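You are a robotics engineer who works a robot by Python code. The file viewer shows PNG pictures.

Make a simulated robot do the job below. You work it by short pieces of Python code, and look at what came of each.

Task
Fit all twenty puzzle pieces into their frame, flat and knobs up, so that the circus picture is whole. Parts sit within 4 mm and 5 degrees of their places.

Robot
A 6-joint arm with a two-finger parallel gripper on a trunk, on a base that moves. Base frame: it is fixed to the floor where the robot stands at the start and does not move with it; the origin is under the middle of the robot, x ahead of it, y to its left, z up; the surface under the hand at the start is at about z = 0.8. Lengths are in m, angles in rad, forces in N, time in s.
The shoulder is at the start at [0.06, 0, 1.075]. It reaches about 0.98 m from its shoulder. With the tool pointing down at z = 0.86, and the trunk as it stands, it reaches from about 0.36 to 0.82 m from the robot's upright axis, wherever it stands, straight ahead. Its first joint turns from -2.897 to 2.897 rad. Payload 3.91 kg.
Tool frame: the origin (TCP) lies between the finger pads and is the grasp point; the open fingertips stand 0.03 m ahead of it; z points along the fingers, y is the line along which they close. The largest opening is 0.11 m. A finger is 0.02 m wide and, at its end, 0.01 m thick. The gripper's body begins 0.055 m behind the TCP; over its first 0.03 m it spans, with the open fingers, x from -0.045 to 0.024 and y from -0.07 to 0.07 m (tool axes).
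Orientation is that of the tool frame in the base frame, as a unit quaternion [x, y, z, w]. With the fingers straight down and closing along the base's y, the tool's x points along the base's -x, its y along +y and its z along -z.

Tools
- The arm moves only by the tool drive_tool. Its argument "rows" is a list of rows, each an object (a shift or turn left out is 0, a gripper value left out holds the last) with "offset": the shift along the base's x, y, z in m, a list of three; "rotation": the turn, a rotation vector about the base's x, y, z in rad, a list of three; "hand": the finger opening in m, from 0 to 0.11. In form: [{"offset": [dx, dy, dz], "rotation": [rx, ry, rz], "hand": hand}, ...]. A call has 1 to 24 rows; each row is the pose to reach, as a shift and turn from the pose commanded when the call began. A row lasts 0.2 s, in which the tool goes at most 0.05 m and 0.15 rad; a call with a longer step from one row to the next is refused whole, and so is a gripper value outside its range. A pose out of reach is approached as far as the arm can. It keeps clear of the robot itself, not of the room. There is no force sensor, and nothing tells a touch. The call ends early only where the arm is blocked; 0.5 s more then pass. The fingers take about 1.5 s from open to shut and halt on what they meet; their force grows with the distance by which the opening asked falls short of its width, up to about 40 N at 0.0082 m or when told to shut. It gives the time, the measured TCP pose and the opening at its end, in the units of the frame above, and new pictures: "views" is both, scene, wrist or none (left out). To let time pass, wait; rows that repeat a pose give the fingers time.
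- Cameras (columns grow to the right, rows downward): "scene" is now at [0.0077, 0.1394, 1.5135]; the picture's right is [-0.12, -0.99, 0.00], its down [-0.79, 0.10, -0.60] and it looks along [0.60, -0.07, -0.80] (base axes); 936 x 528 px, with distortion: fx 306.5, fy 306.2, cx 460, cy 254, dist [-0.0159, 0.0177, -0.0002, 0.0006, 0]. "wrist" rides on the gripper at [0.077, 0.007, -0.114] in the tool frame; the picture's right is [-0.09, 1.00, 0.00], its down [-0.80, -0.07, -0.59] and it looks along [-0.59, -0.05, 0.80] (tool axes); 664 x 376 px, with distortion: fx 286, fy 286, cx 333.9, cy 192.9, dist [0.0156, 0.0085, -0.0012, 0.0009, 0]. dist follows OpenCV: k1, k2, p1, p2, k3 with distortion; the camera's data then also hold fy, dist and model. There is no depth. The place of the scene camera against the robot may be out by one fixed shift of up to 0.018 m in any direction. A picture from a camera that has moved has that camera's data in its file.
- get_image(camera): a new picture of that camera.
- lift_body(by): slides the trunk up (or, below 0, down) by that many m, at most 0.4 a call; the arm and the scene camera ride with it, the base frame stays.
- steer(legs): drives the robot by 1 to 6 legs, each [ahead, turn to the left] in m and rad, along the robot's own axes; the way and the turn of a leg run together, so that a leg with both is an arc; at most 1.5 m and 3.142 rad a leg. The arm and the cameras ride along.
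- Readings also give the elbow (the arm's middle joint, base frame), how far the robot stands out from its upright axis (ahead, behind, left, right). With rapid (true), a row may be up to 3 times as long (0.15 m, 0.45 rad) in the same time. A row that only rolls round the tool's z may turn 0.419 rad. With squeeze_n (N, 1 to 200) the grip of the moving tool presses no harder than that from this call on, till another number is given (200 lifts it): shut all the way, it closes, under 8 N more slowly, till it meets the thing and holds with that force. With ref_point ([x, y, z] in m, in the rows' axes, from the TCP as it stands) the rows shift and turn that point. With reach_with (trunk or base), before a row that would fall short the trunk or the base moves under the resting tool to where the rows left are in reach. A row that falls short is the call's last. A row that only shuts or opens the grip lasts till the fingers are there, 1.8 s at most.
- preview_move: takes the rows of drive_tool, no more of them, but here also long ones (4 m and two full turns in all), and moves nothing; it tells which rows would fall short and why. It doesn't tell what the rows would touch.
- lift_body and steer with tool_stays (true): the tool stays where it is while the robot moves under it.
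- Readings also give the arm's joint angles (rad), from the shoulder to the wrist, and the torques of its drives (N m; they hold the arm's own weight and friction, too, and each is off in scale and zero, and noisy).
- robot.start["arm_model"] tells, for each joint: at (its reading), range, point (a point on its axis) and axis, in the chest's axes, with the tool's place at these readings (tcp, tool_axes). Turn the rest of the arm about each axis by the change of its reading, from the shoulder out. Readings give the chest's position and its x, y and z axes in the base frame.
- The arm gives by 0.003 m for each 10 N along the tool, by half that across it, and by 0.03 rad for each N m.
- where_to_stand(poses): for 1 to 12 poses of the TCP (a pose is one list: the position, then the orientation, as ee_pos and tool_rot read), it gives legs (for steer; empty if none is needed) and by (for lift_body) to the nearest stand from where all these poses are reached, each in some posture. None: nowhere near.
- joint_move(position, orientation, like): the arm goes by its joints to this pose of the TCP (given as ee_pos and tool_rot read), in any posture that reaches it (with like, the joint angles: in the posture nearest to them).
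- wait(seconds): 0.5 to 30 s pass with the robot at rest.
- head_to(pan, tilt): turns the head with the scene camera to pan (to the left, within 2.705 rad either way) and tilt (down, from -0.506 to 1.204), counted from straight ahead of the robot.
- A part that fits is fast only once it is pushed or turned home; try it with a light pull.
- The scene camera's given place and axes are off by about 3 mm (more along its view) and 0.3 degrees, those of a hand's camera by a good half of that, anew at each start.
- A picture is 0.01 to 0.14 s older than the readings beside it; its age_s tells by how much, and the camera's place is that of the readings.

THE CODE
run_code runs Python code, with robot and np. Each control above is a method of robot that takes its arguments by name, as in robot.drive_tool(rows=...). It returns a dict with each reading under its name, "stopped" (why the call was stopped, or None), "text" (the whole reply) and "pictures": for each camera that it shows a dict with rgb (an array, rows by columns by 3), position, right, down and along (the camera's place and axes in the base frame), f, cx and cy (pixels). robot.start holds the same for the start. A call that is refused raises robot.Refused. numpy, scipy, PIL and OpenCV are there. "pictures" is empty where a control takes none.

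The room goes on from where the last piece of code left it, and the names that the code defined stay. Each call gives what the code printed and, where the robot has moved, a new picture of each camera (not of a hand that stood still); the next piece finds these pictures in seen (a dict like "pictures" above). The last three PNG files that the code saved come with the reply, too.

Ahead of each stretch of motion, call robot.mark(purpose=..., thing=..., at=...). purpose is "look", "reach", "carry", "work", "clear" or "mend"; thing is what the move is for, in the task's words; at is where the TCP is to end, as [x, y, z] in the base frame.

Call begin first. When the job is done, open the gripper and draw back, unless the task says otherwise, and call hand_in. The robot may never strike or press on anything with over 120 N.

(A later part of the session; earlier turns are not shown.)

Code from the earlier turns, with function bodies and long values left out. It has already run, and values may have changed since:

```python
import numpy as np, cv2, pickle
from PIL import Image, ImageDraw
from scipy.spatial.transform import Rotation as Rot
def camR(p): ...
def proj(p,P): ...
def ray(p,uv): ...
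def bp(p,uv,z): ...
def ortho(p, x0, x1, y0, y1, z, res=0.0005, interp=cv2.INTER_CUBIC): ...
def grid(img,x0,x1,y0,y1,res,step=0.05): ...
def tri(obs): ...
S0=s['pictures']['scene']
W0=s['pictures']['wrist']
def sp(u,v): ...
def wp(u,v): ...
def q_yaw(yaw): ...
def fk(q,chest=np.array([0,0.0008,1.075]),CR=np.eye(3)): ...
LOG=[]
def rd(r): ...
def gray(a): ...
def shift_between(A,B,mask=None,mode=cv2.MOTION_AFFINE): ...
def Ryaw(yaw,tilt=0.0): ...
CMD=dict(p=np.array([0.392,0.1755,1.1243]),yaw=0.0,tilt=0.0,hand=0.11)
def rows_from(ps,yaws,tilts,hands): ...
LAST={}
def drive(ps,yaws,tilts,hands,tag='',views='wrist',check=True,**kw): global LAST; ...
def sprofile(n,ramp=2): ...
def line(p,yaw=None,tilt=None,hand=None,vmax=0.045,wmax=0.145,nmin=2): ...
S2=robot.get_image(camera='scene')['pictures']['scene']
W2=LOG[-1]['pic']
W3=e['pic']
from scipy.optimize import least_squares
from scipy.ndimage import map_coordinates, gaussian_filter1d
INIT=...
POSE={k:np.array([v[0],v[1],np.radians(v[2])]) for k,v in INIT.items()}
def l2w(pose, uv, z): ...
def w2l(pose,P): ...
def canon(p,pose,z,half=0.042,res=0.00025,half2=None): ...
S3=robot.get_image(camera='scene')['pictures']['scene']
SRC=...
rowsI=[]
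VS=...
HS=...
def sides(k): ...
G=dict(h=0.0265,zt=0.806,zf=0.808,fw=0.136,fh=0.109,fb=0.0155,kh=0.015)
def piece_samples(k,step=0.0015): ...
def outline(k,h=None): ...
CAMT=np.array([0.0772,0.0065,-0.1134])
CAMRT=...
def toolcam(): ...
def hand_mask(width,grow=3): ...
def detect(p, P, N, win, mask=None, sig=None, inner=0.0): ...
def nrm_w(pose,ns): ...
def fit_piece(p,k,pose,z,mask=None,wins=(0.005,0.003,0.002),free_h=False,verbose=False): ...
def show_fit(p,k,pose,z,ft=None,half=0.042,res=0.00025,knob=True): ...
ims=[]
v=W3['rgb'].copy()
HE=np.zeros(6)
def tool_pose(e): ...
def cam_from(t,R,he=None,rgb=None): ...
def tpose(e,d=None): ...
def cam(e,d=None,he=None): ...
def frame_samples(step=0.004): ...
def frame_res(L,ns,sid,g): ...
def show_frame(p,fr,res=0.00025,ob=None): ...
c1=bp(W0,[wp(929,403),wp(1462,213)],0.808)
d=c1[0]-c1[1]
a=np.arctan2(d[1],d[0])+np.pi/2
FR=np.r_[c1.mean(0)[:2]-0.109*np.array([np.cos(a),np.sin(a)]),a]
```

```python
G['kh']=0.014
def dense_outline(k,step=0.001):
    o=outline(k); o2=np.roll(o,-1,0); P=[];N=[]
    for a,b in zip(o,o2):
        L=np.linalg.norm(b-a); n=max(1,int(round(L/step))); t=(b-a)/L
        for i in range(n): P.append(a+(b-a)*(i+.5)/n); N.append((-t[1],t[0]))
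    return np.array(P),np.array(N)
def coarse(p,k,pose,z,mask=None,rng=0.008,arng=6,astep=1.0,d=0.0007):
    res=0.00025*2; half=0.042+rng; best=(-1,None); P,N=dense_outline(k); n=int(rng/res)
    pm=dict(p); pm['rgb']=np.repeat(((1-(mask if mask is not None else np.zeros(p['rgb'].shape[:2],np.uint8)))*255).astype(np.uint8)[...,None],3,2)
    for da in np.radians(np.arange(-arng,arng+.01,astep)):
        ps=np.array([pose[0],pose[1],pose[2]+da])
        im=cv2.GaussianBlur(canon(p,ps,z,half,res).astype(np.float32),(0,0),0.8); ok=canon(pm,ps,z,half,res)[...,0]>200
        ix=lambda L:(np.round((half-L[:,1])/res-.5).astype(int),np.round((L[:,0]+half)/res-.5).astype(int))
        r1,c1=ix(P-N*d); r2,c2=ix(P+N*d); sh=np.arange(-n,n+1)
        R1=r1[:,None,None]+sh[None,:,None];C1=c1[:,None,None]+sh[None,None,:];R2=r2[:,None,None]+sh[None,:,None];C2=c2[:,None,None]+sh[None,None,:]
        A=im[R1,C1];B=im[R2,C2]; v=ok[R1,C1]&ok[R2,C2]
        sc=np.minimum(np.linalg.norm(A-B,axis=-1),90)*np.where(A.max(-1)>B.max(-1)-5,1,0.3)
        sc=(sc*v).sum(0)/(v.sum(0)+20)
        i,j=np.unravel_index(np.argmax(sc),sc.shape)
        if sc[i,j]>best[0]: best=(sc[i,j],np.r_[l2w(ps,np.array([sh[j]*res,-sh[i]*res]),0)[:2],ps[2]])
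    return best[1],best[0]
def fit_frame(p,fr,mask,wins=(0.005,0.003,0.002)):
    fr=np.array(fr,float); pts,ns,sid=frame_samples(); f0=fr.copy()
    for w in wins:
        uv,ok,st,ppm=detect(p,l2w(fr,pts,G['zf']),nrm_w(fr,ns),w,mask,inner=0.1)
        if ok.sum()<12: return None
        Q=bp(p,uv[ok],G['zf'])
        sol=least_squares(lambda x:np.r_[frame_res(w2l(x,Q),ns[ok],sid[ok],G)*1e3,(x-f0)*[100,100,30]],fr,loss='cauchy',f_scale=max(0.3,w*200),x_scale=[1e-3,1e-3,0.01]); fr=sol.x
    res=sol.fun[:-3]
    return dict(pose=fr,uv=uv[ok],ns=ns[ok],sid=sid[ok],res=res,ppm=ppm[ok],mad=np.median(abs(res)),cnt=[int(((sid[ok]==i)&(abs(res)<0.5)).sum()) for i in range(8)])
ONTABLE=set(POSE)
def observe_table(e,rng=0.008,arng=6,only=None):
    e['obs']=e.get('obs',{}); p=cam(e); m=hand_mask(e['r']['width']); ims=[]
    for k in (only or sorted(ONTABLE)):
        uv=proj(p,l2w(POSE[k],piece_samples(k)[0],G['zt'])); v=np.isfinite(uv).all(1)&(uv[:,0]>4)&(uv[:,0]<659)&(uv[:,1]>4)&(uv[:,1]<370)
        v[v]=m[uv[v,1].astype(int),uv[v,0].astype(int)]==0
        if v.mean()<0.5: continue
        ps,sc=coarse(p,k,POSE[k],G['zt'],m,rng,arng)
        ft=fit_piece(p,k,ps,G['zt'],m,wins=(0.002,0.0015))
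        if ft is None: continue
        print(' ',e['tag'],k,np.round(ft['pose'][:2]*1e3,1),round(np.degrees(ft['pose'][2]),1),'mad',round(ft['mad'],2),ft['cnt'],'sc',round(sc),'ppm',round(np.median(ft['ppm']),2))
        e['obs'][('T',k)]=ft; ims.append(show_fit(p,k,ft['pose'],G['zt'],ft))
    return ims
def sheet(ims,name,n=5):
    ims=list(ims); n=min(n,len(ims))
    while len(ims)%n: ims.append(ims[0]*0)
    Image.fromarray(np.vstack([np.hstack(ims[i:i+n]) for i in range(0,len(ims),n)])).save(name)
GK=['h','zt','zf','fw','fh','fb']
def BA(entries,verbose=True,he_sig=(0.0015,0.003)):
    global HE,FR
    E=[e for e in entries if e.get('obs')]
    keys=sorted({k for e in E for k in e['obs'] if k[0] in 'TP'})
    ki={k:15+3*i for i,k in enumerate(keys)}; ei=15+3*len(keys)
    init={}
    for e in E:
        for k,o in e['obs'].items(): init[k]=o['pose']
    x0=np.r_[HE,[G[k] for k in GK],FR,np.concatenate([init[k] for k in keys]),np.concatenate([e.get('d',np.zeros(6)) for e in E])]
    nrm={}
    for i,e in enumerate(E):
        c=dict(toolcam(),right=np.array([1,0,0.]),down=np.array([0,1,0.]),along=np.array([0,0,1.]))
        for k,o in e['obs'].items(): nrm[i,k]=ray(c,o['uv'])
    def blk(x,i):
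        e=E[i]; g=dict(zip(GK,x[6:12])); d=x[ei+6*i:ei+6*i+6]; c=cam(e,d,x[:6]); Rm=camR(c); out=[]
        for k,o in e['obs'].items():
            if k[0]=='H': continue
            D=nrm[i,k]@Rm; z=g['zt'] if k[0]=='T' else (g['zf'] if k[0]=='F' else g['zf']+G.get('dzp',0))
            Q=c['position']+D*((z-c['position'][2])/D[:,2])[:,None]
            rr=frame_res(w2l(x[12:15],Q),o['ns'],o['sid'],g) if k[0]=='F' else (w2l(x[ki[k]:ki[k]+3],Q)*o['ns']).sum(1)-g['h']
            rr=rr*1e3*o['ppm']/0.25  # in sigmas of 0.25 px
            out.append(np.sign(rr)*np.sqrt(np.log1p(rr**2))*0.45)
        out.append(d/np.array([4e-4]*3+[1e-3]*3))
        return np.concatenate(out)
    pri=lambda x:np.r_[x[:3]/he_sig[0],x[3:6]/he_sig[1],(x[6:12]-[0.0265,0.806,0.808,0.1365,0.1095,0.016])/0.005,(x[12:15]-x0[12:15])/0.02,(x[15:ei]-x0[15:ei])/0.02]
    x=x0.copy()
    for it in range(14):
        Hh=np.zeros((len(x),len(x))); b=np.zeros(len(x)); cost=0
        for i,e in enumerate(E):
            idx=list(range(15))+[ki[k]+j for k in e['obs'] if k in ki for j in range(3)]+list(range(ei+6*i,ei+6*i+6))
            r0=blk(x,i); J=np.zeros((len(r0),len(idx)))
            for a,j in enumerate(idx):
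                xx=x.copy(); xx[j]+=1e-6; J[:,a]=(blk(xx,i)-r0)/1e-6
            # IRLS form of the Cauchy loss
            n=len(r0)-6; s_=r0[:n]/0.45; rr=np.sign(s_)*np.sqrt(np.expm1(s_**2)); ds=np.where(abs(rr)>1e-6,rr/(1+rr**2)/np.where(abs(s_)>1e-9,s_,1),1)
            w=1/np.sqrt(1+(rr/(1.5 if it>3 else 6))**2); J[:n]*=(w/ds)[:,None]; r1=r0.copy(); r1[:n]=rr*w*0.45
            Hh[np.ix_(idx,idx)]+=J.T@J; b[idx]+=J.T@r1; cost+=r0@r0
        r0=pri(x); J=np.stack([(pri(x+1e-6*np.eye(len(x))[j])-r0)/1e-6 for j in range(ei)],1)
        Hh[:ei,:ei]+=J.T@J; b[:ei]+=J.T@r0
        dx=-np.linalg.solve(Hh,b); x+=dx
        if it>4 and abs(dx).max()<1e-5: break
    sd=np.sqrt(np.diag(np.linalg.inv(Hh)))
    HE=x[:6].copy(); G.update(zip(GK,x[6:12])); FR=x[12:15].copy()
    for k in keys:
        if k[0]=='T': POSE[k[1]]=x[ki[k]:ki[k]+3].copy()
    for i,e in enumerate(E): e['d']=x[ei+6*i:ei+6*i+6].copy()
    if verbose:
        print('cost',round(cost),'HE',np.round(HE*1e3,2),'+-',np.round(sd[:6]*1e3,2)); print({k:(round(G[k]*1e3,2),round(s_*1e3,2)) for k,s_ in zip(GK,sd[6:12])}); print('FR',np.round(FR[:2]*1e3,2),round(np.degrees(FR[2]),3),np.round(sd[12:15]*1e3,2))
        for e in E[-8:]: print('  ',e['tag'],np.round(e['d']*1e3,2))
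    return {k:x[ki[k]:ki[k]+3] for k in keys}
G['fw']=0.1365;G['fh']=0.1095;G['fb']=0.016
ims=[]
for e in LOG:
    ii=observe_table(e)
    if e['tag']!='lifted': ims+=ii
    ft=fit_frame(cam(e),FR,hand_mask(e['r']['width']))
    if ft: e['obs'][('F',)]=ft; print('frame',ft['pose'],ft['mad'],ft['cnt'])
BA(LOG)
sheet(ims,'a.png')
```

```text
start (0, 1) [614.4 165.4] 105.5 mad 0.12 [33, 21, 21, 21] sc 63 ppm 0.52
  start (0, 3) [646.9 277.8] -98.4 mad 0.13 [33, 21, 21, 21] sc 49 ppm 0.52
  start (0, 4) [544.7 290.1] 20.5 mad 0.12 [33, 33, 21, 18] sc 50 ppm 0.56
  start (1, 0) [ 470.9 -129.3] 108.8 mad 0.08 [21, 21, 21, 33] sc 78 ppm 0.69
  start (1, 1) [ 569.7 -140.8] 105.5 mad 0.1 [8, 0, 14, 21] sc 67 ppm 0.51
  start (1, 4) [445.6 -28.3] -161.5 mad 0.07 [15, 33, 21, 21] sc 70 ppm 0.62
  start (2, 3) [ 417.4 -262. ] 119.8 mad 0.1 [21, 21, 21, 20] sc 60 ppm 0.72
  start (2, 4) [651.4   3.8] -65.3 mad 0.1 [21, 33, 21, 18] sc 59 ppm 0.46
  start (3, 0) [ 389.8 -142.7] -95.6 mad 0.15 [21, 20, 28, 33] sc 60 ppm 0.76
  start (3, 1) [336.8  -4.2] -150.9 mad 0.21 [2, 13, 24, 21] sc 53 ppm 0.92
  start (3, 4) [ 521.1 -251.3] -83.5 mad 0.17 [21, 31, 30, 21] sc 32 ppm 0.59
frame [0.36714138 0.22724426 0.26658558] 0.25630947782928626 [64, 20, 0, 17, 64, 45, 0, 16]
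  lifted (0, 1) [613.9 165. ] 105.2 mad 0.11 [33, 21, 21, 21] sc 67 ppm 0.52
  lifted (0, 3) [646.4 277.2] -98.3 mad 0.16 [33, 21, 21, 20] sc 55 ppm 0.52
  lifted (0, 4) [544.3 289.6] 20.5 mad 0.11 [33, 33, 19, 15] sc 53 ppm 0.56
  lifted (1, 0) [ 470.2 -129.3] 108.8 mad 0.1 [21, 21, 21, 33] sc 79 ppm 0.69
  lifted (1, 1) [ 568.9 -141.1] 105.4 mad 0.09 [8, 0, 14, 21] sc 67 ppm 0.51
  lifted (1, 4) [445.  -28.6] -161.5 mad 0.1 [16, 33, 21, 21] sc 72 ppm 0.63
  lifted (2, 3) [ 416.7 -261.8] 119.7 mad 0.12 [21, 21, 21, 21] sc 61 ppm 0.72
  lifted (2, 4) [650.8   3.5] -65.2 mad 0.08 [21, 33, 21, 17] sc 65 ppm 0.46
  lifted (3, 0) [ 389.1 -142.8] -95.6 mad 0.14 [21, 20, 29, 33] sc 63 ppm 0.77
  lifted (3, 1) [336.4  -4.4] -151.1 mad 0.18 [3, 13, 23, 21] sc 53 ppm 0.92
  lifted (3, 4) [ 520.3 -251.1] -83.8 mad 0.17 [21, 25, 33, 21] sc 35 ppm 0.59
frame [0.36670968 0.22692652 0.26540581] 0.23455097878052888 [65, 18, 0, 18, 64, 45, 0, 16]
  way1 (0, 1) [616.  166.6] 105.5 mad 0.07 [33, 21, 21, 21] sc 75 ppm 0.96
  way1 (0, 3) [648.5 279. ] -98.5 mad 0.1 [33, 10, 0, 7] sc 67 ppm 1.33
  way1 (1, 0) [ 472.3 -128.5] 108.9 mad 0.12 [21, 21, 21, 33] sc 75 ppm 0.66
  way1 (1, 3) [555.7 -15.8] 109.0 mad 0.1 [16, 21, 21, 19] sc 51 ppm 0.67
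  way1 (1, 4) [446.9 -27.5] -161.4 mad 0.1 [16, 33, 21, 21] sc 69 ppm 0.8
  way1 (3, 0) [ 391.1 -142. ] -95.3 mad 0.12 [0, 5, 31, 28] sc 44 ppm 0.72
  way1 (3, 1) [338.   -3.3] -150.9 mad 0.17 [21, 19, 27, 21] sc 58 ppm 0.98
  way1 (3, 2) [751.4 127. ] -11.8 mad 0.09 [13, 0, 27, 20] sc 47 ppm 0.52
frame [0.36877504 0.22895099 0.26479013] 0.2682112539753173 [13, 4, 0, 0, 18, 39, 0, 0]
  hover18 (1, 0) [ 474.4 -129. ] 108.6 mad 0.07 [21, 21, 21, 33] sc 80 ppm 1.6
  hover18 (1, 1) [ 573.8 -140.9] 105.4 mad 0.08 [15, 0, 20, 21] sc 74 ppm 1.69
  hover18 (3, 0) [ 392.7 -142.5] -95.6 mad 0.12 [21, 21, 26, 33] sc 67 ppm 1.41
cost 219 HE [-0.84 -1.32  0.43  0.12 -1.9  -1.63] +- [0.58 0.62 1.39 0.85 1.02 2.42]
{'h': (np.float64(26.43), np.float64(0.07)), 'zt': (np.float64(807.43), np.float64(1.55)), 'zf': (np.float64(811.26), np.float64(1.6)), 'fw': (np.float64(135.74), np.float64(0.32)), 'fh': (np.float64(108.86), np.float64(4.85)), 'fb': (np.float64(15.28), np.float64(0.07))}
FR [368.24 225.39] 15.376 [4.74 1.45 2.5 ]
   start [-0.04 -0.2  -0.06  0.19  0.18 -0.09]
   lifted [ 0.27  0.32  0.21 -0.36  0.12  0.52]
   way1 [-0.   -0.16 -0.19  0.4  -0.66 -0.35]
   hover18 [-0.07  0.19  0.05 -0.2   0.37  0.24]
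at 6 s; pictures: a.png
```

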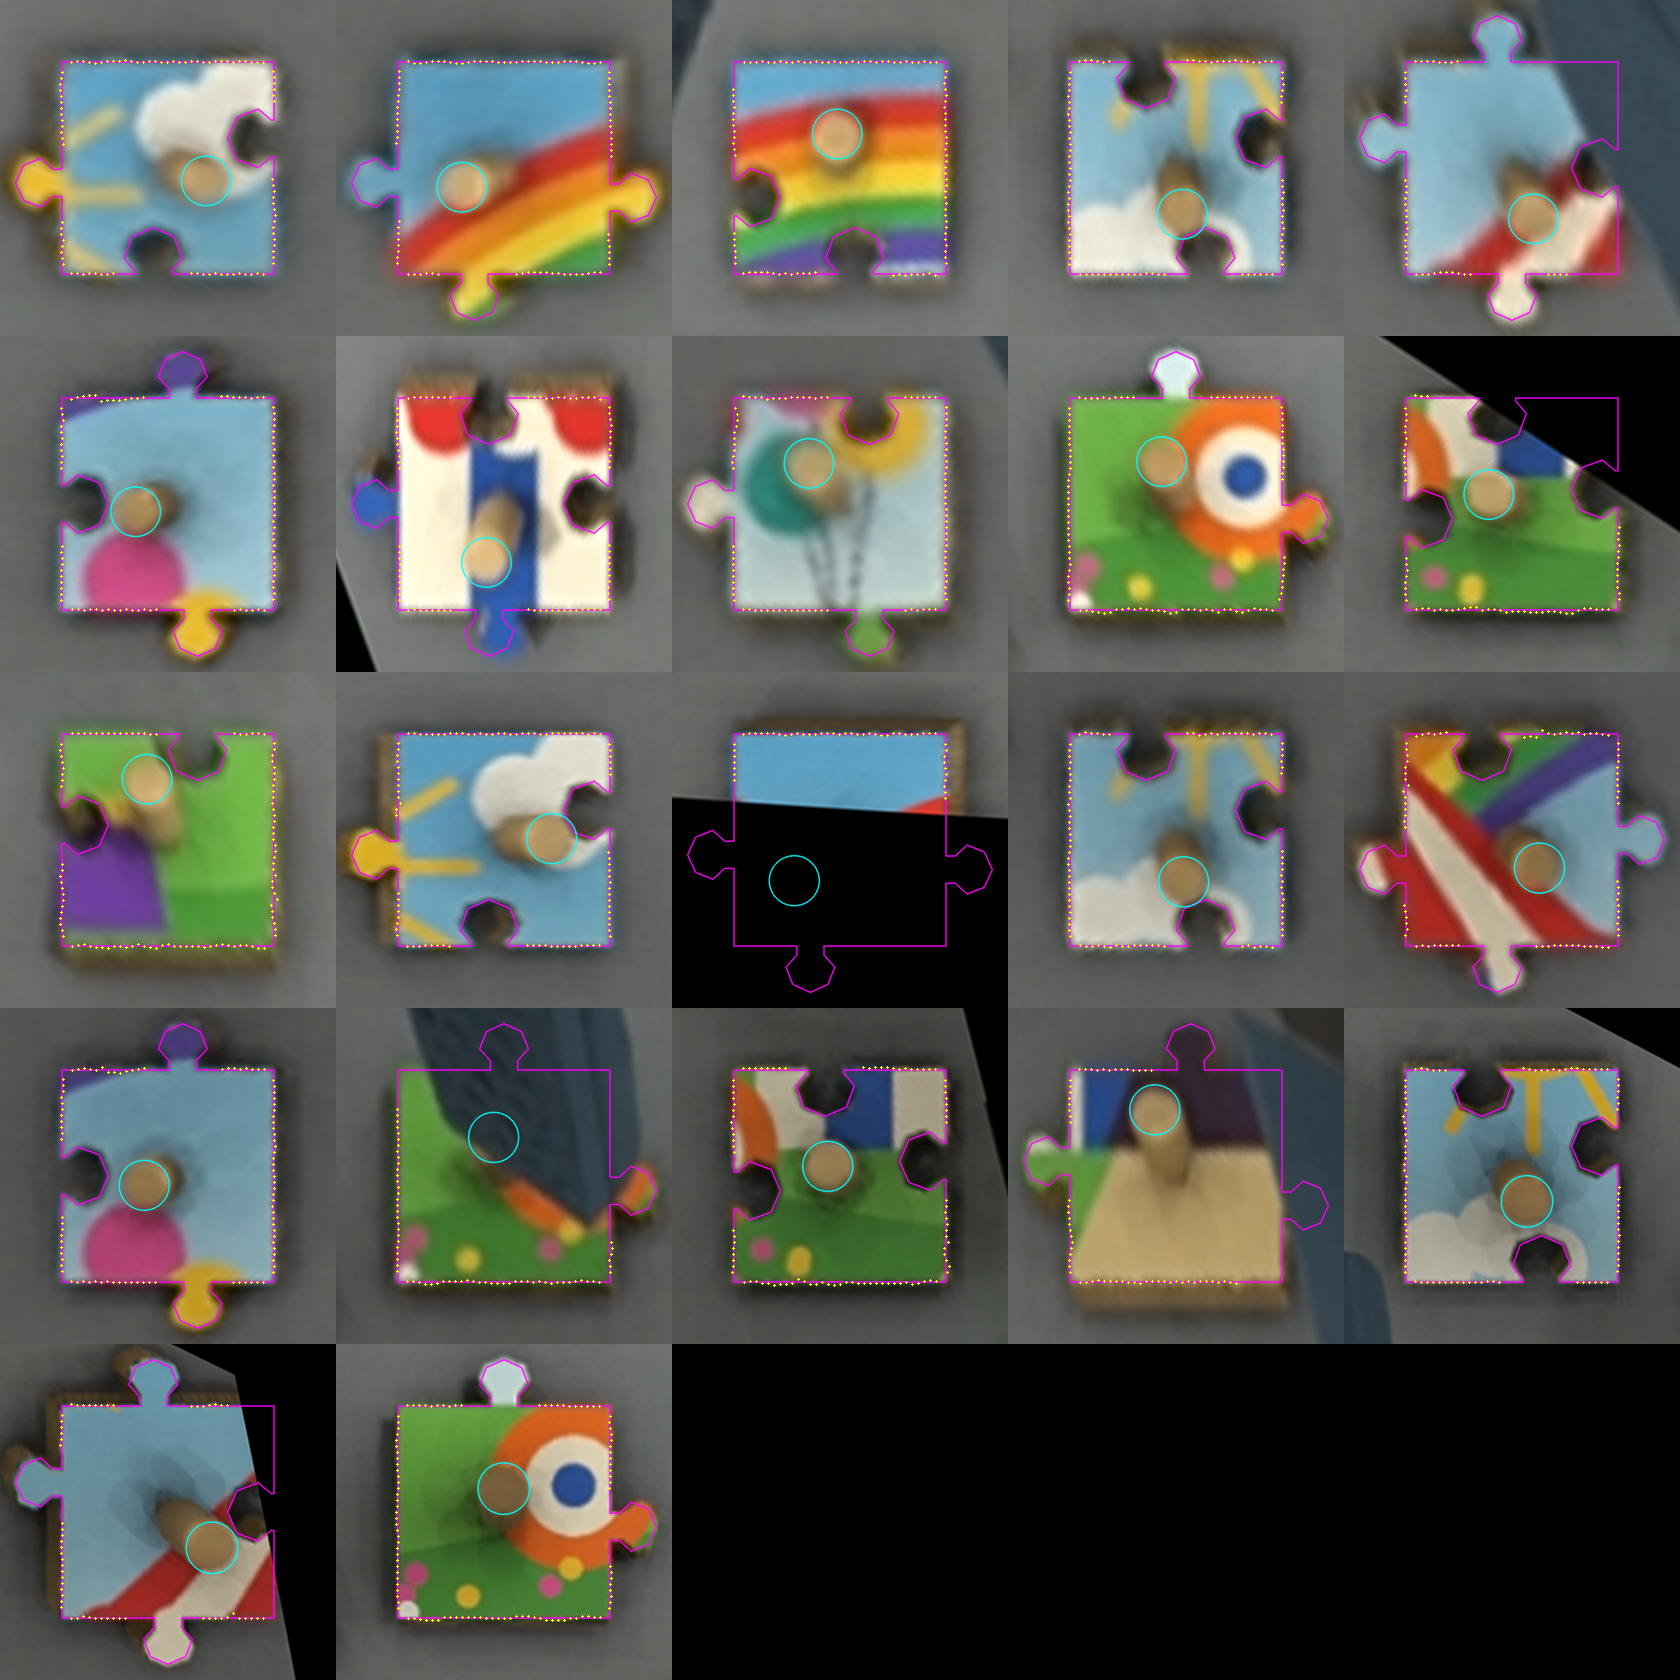

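```python
tc=cam_from(np.zeros(3),Rot.identity())
ims=[]
for e in (LOG[2],LOG[3]):
    w=e['r']['width']
    for sg in(-1,1):
        P=np.array([(0.01,sg*w/2,0.0),(0.01,sg*w/2,0.03),(-0.01,sg*w/2,0.03),(-0.01,sg*w/2,0.0)])
        uv=proj(tc,P); c=np.round(uv[1:3].mean(0)).astype(int)
        im=cv2.resize(e['pic']['rgb'][c[1]-35:c[1]+35,c[0]-35:c[0]+35],None,fx=7,fy=7,interpolation=cv2.INTER_CUBIC)
        cv2.polylines(im,[np.round(((uv-(c-35))+.5)*7-.5).astype(np.int32)],False,(255,0,0),1,cv2.LINE_AA); ims.append(im)
sheet(ims,'a.png',4)
# scene camera: correct with the pieces known from the wrist camera
KNOWN=[(0,1),(0,3),(0,4),(1,0),(1,1),(1,3),(1,4),(2,3),(2,4),(3,0),(3,1),(3,2),(3,4)]
def scene_corr(p,d):
    q=dict(p); R=Rot.from_rotvec(d[3:]); q['position']=p['position']+d[:3]
    for n in('right','down','along'): q[n]=R.apply(p[n])
    return q
SC={}
for nm,S,ks in (('S0',S0,[(0,1),(0,4),(1,0),(1,1),(1,3),(1,4),(2,4),(3,0),(3,1),(3,4)]),('S3',S3,[(0,1),(0,3),(0,4),(1,0),(1,3),(1,4),(2,4),(3,1),(3,2)])):
    U=[];X=[]
    for k in ks:
        ps,sc=coarse(S,k,POSE[k],G['zt'],None,0.014,0.1,d=0.0015)
        U.append(proj(S,np.r_[ps[:2],G['zt']])); X.append(np.r_[POSE[k][:2],G['zt']])
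    U=np.array(U);X=np.array(X)
    sol=least_squares(lambda d:np.r_[((proj(scene_corr(S,d),X)-U)/0.3).ravel(),d[:3]/0.012,d[3:]/0.005],np.zeros(6),loss='cauchy',f_scale=2)
    print(nm,np.round(sol.x*1e3,1),np.round(sol.fun[:-6]*0.3,1)); SC[nm]=scene_corr(S,sol.x)
ims=[]
for k,nm,Sr,ar in [((3,3),'S0',S0,8),((2,0),'S0',S0,8),((1,2),'S0',S0,20),((0,2),'S0',S0,8),((2,1),'S0',S0,8),((2,2),'S3',S3,8),((0,0),'S3',S3,8),((3,3),'S3',S3,8),((1,2),'S3',S3,20),((2,1),'S3',S3,8)]:
    x=bp(SC[nm],proj(Sr,np.r_[INIT[k][:2],0.806]),G['zt'])[0]; a=np.radians(INIT[k][2] if k!=(1,2) else -72)
    ps,sc=coarse(SC[nm],k,np.r_[x[:2],a],G['zt'],None,0.01,ar,2,d=0.0015)
    print(k,nm,np.round(ps[:2]*1e3,1),round(np.degrees(ps[2]),1),round(sc),'dist from shoulder',np.hypot(ps[0]-0.06,ps[1])); POSE[k]=ps
    ims.append(show_fit(SC[nm],k,ps,G['zt']))
sheet(ims,'b.png')
grid(ortho(SC['S3'],0.55,1.05,-0.35,0.55,0.80,0.0005),0.55,1.05,-0.35,0.55,0.0005).save('c.png')
```

```text
S0 [-3.9 -1.1 16.   0.3  0.6  2.1] [ 0.   0.1 -0.3  0.1 -0.  -0.1 -0.1  0.1 -0.  -0.   0.1  0.   0.2 -0.1 -0.1  0.1  0.1 -0.2  0.   0. ]
S3 [-2.9 -0.8 16.6  0.   1.8  2.2] [ 0.   0.  -0.1  0.1 -0.2 -0.1 -0.1 -0.   0.2 -0.   0.1  0.1  0.1 -0.   0.  -0.1 -0.   0.1]
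(3, 3) S0 [ 813.9 -130.4] 4.0 40 dist from shoulder 0.765077701225088
(2, 0) S0 [ 702.7 -200.9] 18.0 75 dist from shoulder 0.6733859642308779
(1, 2) S0 [773.1 -23.5] -54.0 46 dist from shoulder 0.7134614968899242
(0, 2) S0 [ 672.8 -125.1] 123.0 49 dist from shoulder 0.6254430637420259
(2, 1) S0 [563.  409.6] 18.0 60 dist from shoulder 0.6486195086681572
(2, 2) S3 [734.5 364.2] 180.0 38 dist from shoulder 0.7665785376296601
(0, 0) S3 [749.5 274.9] 185.0 53 dist from shoulder 0.7422583380114969
(3, 3) S3 [ 813.2 -130.8] 4.0 37 dist from shoulder 0.7645009459844977
(1, 2) S3 [772.6 -23.4] -54.0 42 dist from shoulder 0.7129905984864776
(2, 1) S3 [562.8 409.5] 18.0 61 dist from shoulder 0.6485038444235629
at 6 s; pictures: a.png, b.png, c.png
```

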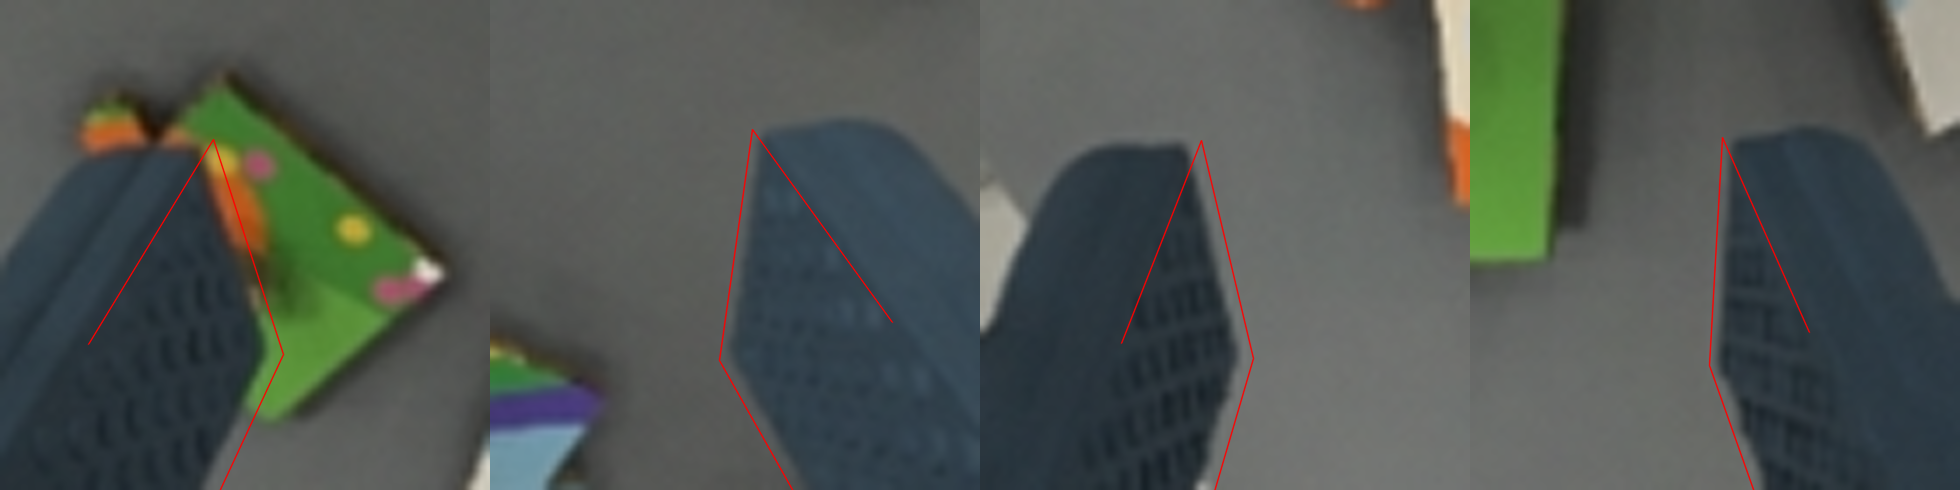

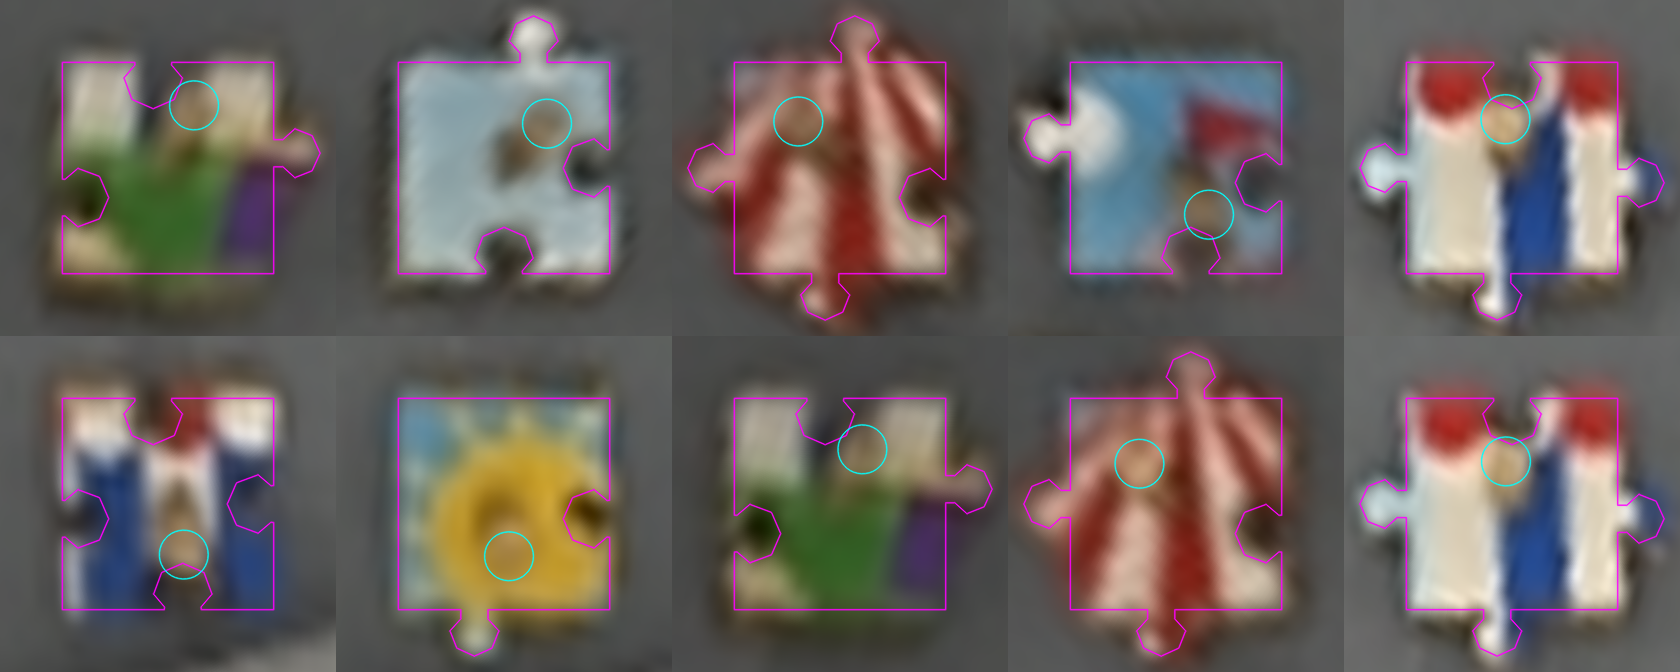

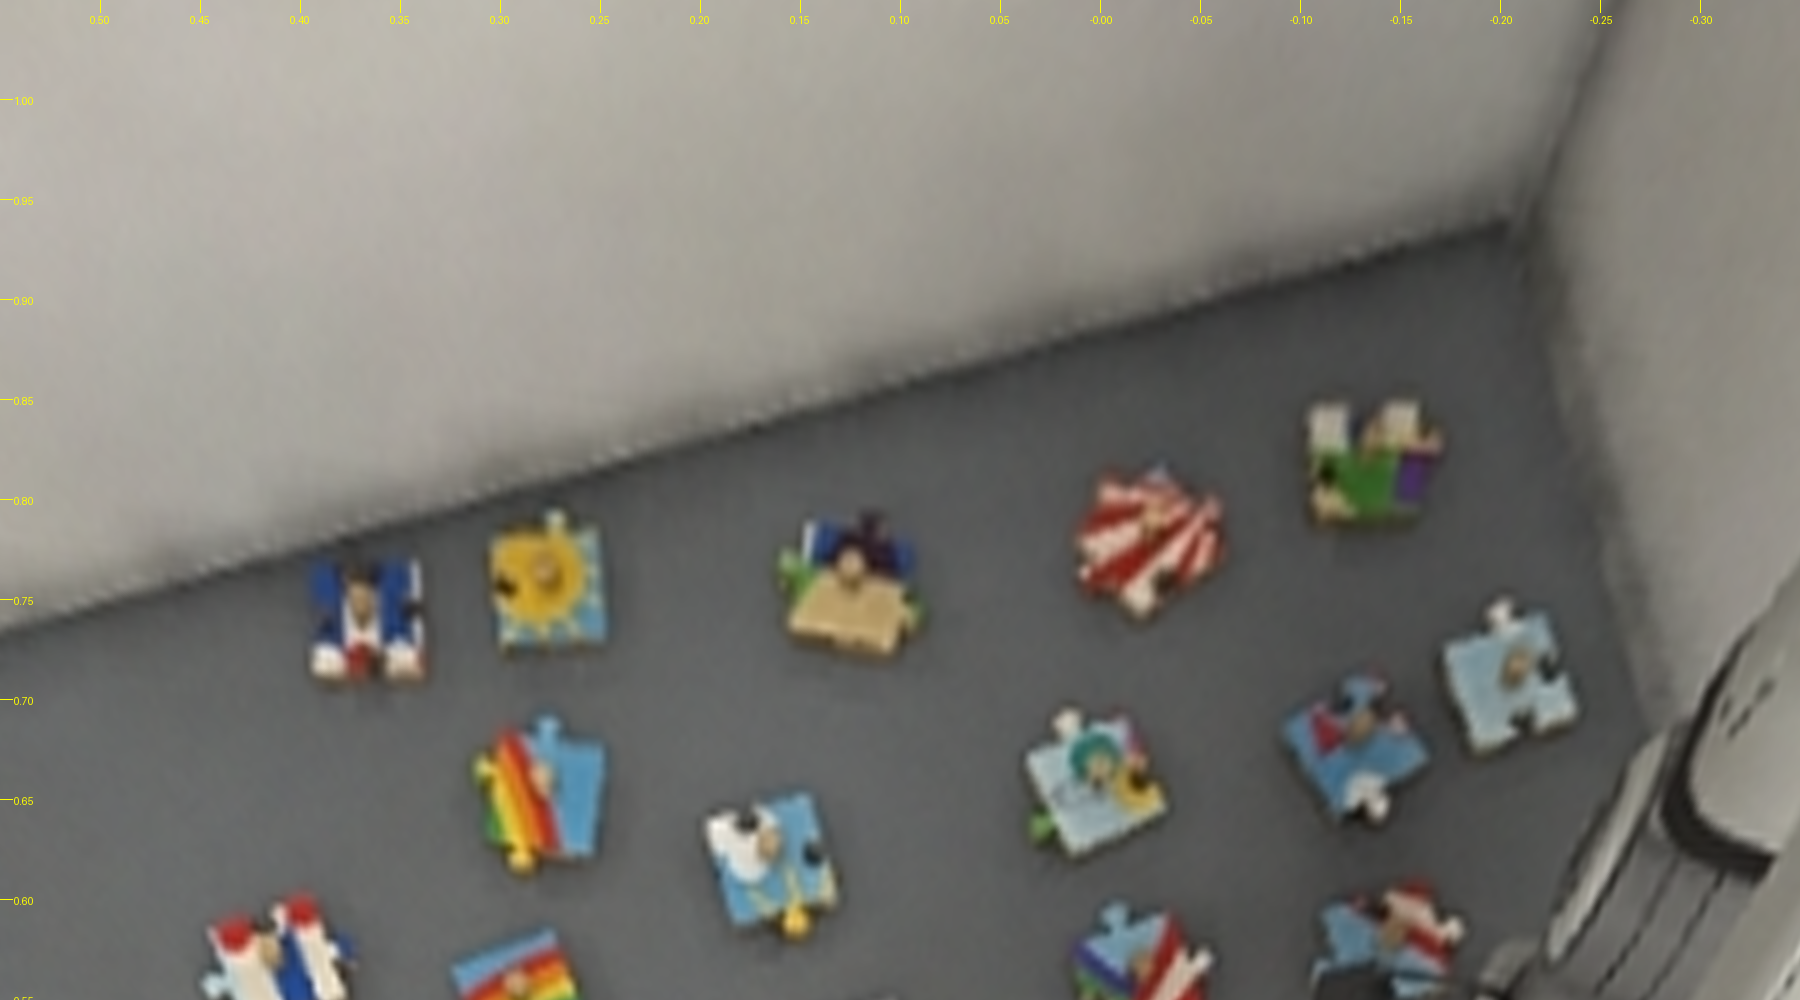

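```python
th=np.radians(15.3); nb=np.array([np.cos(th),np.sin(th),0]); tb=np.array([np.sin(th),-np.cos(th),0])
def wall_img(p,d,res=0.001):
    A,Z=np.meshgrid(np.arange(-0.45,0.15,res),np.arange(1.45,1.05,-res))
    uv=proj(p,nb*d+A[...,None]*tb+Z[...,None]*np.array([0,0,1.])).astype(np.float32)
    return cv2.remap(p['rgb'],uv[...,0],uv[...,1],cv2.INTER_CUBIC)
a0=wall_img(SC['S0'],0.87);a3=wall_img(SC['S3'],0.87)
Image.fromarray(np.hstack([a0,a3])).save('a.png')
uv0=np.array([(223,41),(400,19),(407,59),(246,85)]);uv3=np.array([(252,96),(408,70),(410,104),(269,129)])
for a,b in zip(uv0,uv3):
    P,res=tri([(SC['S0'],a),(SC['S3'],b)]); print(P,P@nb,P@tb,res)
m=np.zeros(a0.shape[:2],np.uint8)
c=bp(SC['S0'],[(315,52)],1.2)
for d in [0.85,0.86,0.87,0.88,0.89,0.90]:
    A=gray(wall_img(SC['S0'],d));B=gray(wall_img(SC['S3'],d))
    r_=ray(SC['S0'],[(315,52)])[0]; Pc=SC['S0']['position']+r_*(d-SC['S0']['position']@nb)/(r_@nb); cc=int((Pc@tb+0.45)/0.001); rr=int((1.45-Pc[2])/0.001)
    sl=(slice(max(0,rr-60),rr+60),slice(cc-150,cc+150))
    print(d,cv2.phaseCorrelate(A[sl].copy(),B[sl].copy(),cv2.createHanningWindow(A[sl].shape[::-1],cv2.CV_32F)))
print('table back edge',bp(SC['S0'],[(186,256),(520,166)],0.80)@nb,bp(SC['S0'],[(186,256),(520,166)],0.80)@tb)
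print('corner rays',[ (lambda r_:(SC['S3']['position']+r_*(d-SC['S3']['position']@nb)/(r_@nb))@tb)(ray(SC['S3'],[u])[0]) for u in [(553,5),(521,175)] for d in (0.86,0.88)])
for k in POSE: print(k,'back',round(POSE[k][:2]@nb[:2],3),'right',round(POSE[k][:2]@tb[:2],3),'turn',round((15.3-np.degrees(POSE[k][2])+180)%360-180))
```

```text
[0.73570026 0.50756569 1.30292542] 0.8435580519103979 -0.2954447791668162 [array([-0.54803548,  0.04493221]), array([ 0.44904017, -0.1228174 ])]
[0.81724679 0.16714515 1.30588559] 0.8323865520832722 0.05442831034841665 [array([ 0.74810414, -0.09606534]), array([-0.65884449,  0.04944612])]
[0.77595228 0.16644683 1.24344113] 0.7923713570339184 0.04420536640759726 [array([-1.48325892, -0.04654866]), array([ 1.33111973, -0.02512987])]
[0.74857833 0.51616603 1.21805916] 0.8582490895758506 -0.3003421234502761 [array([-0.42897659,  0.06149613]), array([ 0.36214805, -0.11887476])]
0.85 ((-0.248831941505955, -0.3406504734167868), 0.9950956605275472)
0.86 ((-0.19268275879414887, 0.7522343991798977), 1.0017085774739583)
0.87 ((-0.21771386213302435, 1.9724424549413797), 1.0147062293158637)
0.88 ((-0.16956747804837846, 3.2501303935492416), 1.016374887254503)
0.89 ((-0.1636060901072085, 4.464169984618636), 0.9748608580695258)
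0.9 ((-0.16691021965664277, 5.800379041696907), 0.9982692512936062)
table back edge [0.84855947 0.84611503] [-0.67981856  0.44518978]
corner rays [np.float64(0.4621016139671348), np.float64(0.47661971297328914), np.float64(0.46774584944171327), np.float64(0.48240180758366574)]
(3, 0) back 0.34 right 0.241 turn 111
(3, 1) back 0.325 right 0.094 turn 166
(3, 2) back 0.757 right 0.077 turn 27
(3, 3) back 0.75 right 0.341 turn 11
(3, 4) back 0.438 right 0.38 turn 99
(2, 0) back 0.625 right 0.379 turn -3
(2, 1) back 0.651 right -0.247 turn -3
(2, 2) back 0.805 right -0.157 turn -165
(2, 3) back 0.335 right 0.363 turn -105
(2, 4) back 0.63 right 0.169 turn 81
(1, 0) back 0.421 right 0.249 turn -93
(1, 1) back 0.514 right 0.287 turn -90
(1, 2) back 0.739 right 0.226 turn 69
(1, 3) back 0.531 right 0.163 turn -94
(1, 4) back 0.423 right 0.146 turn 177
(0, 0) back 0.795 right -0.067 turn -170
(0, 1) back 0.637 right 0.004 turn -90
(0, 2) back 0.616 right 0.298 turn -108
(0, 3) back 0.697 right -0.096 turn 114
(0, 4) back 0.602 right -0.134 turn -5
at 6 s; pictures: a.png
```

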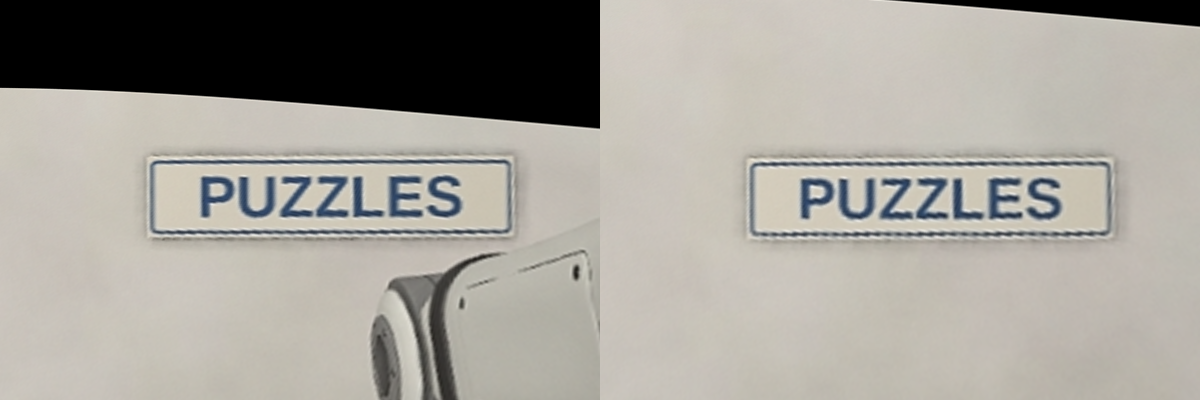

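```python
def pv(tg):
    rows=rows_from([t[:3] for t in tg],[np.radians(t[3]) for t in tg],[np.radians(t[4]) for t in tg],[0.03]*len(tg))
    return robot.preview_move(rows=rows)['text']
print(Ryaw(0,0.1).apply([0,0,1]))
PITCH=0.0541
def slot(k): return np.r_[l2w(FR,np.array([(k[1]-2)*PITCH,(1.5-k[0])*PITCH]),0)[:2],FR[2]]
for k in sorted(POSE): s_=slot(k); print(k,np.round(s_[:2],3),round(np.hypot(s_[0]-0.06,s_[1]),3),round(np.degrees(np.arctan2(s_[1],s_[0]-0.06))))
for tg in [(0.8135,-0.1305,0.84,4,0),(0.8135,-0.1305,0.88,4,0),(0.8135,-0.1305,0.84,4,-2),(0.8135,-0.1305,0.84,4,-4),(0.7345,0.3642,0.84,10,0),(0.7345,0.3642,0.84,10,-10),(0.7495,0.275,0.84,15,0)]:
    print(tg,pv([(0.5,-0.1,0.9,-20,0),tg]))
for k in [(3,4),(3,3),(3,2)]:
    for z in(0.843,0.875,0.885,0.895):
        print(k,z,pv([(0.45,0.1,0.9,15,0),(*slot(k)[:2],z,15,0)]))
```

```text
[-0.09983342  0.         -0.99500417]
(0, 0) [0.418 0.351] 0.501 44
(0, 1) [0.432 0.299] 0.477 39
(0, 2) [0.446 0.247] 0.459 33
(0, 3) [0.461 0.195] 0.446 26
(0, 4) [0.475 0.143] 0.439 19
(1, 0) [0.366 0.337] 0.455 48
(1, 1) [0.38  0.285] 0.428 42
(1, 2) [0.394 0.233] 0.407 35
(1, 3) [0.409 0.18 ] 0.393 27
(1, 4) [0.423 0.128] 0.385 19
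(2, 0) [0.313 0.323] 0.41 52
(2, 1) [0.328 0.27 ] 0.381 45
(2, 2) [0.342 0.218] 0.357 38
(2, 3) [0.357 0.166] 0.34 29
(2, 4) [0.371 0.114] 0.331 20
(3, 0) [0.261 0.308] 0.368 57
(3, 1) [0.276 0.256] 0.335 50
(3, 2) [0.29  0.204] 0.307 42
(3, 3) [0.304 0.152] 0.288 32
(3, 4) [0.319 0.1  ] 0.277 21
(0.8135, -0.1305, 0.84, 4, 0) every row is in reach
(0.8135, -0.1305, 0.88, 4, 0) every row is in reach
(0.8135, -0.1305, 0.84, 4, -2) every row is in reach
(0.8135, -0.1305, 0.84, 4, -4) every row is in reach
(0.7345, 0.3642, 0.84, 10, 0) would fall short: row 2 (row 2: the arm is stretched; short by 0.005 m and 0.0 rad; the last pose is in reach with the trunk moved by -0.05 m; with reach_with the robot looks for a place from which the rows are in reach)
(0.7345, 0.3642, 0.84, 10, -10) every row is in reach
(0.7495, 0.275, 0.84, 15, 0) every row is in reach
(3, 4) 0.843 every row is in reach
(3, 4) 0.875 every row is in reach
(3, 4) 0.885 would fall short: row 2 (row 2: joint 3 at its end (1 is at the shoulder); short by 0.006 m and 0.0 rad; the last pose is in reach with the trunk moved by -0.2 m; with reach_with the robot looks for a place from which the rows are in reach)
(3, 4) 0.895 would fall short: row 2 (row 2: joint 3 at its end (1 is at the shoulder); short by 0.009 m and 0.0 rad; the last pose is in reach with the trunk moved by -0.2 m; with reach_with the robot looks for a place from which the rows are in reach)
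(3, 3) 0.843 every row is in reach
(3, 3) 0.875 every row is in reach
(3, 3) 0.885 every row is in reach
(3, 3) 0.895 every row is in reach
(3, 2) 0.843 every row is in reach
(3, 2) 0.875 every row is in reach
(3, 2) 0.885 every row is in reach
(3, 2) 0.895 every row is in reach
at 6 s; pictures: scene, wrist
```

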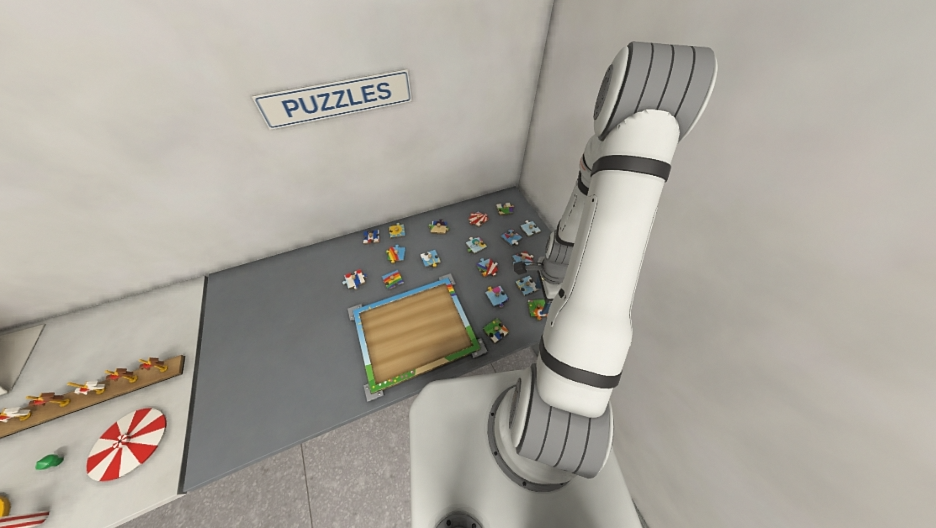

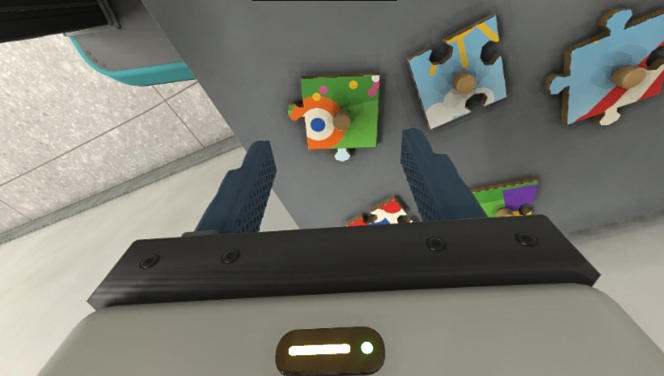

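```python
def yaw_of(R): 
    y=R.apply([0,1,0]); return np.arctan2(-y[0],y[1])
def wrap(a): return (a+np.pi)%(2*np.pi)-np.pi
def cmd_err(e):
    t,R=tpose(e); return t-e['cmd']['p'],wrap(yaw_of(R)-e['cmd']['yaw'])
for e in LOG[2:]: print(e['tag'],cmd_err(e))
k=(3,0); print(POSE[k])
TIP=0.003
tgt=np.r_[POSE[k][:2],G['zt']+TIP+0.03]-cmd_err(LOG[-1])[0]
print(tgt)
robot.mark(purpose='reach',thing='bottom-left corner puzzle piece',at=[float(v) for v in tgt])
p0=CMD['p'].copy(); us=[0.2,0.5,0.76,0.93,1.0]
ps=[np.r_[p0[:2]+(tgt[:2]-p0[:2])*min(1,u*1.8),p0[2]+(tgt[2]-p0[2])*u] for u in us]+[tgt]
e=drive(ps,[CMD['yaw']]*6,[0]*6,[0.026]*5+[0.0],tag='grasp(3,0)',squeeze_n=20)
print(LAST['text'])
Image.fromarray(e['pic']['rgb'][60:260,200:470]).resize((1620,1200),Image.LANCZOS).save('a.png')
```

```text
way1 (array([ 0.00030089, -0.00081775, -0.00031132]), np.float64(0.0009251602098236944))
hover18 (array([-0.00041354, -0.00002748, -0.00062845]), np.float64(-0.0007619202722297658))
[ 0.39142537 -0.14279656 -1.6655643 ]
[ 0.39183891 -0.14276907  0.84106088]
[grasp(3,0)] n=6 t=9.2 err_mm=[-0.7 -0.3 -1.3] rot_mrad=[ 1.5  1.4 -2.8] w=0.0107 chest=[-0.0003, 0.0001, 1.1786] stopped=None
time: 9.2
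ee_pos: [0.3911, -0.1431, 0.8398]
tool_rot: [0.726, 0.687, 0.0, -0.001]
width: 0.0107
joint angles: [0.408, 0.843, 0.0, 2.3, 0.009, 0.0, 1.21]
joint torques: [0.12, -19.11, 0.56, -1.31, 0.0, -0.02, 0.03]
elbow: [0.3564, -0.1297, 1.4166]
joints allow a turn about the tool's z of: [4.538, -6.283]
trunk travel left (down, up): [-0.605, 0.005]
robot x, y, heading: [-0.0001, -0.0022, -0.004]
stands out: [0.457, 0.26, 0.263, 0.263]
chest position: [-0.0003, 0.0001, 1.1786]
chest axes: [[1.0, 0.0, -0.0003], [0.0, 1.0, 0.0], [0.0003, 0.0, 1.0]]
head pan, tilt: [-0.126, 0.927]
at 9 s; pictures: scene, wrist, a.png
```

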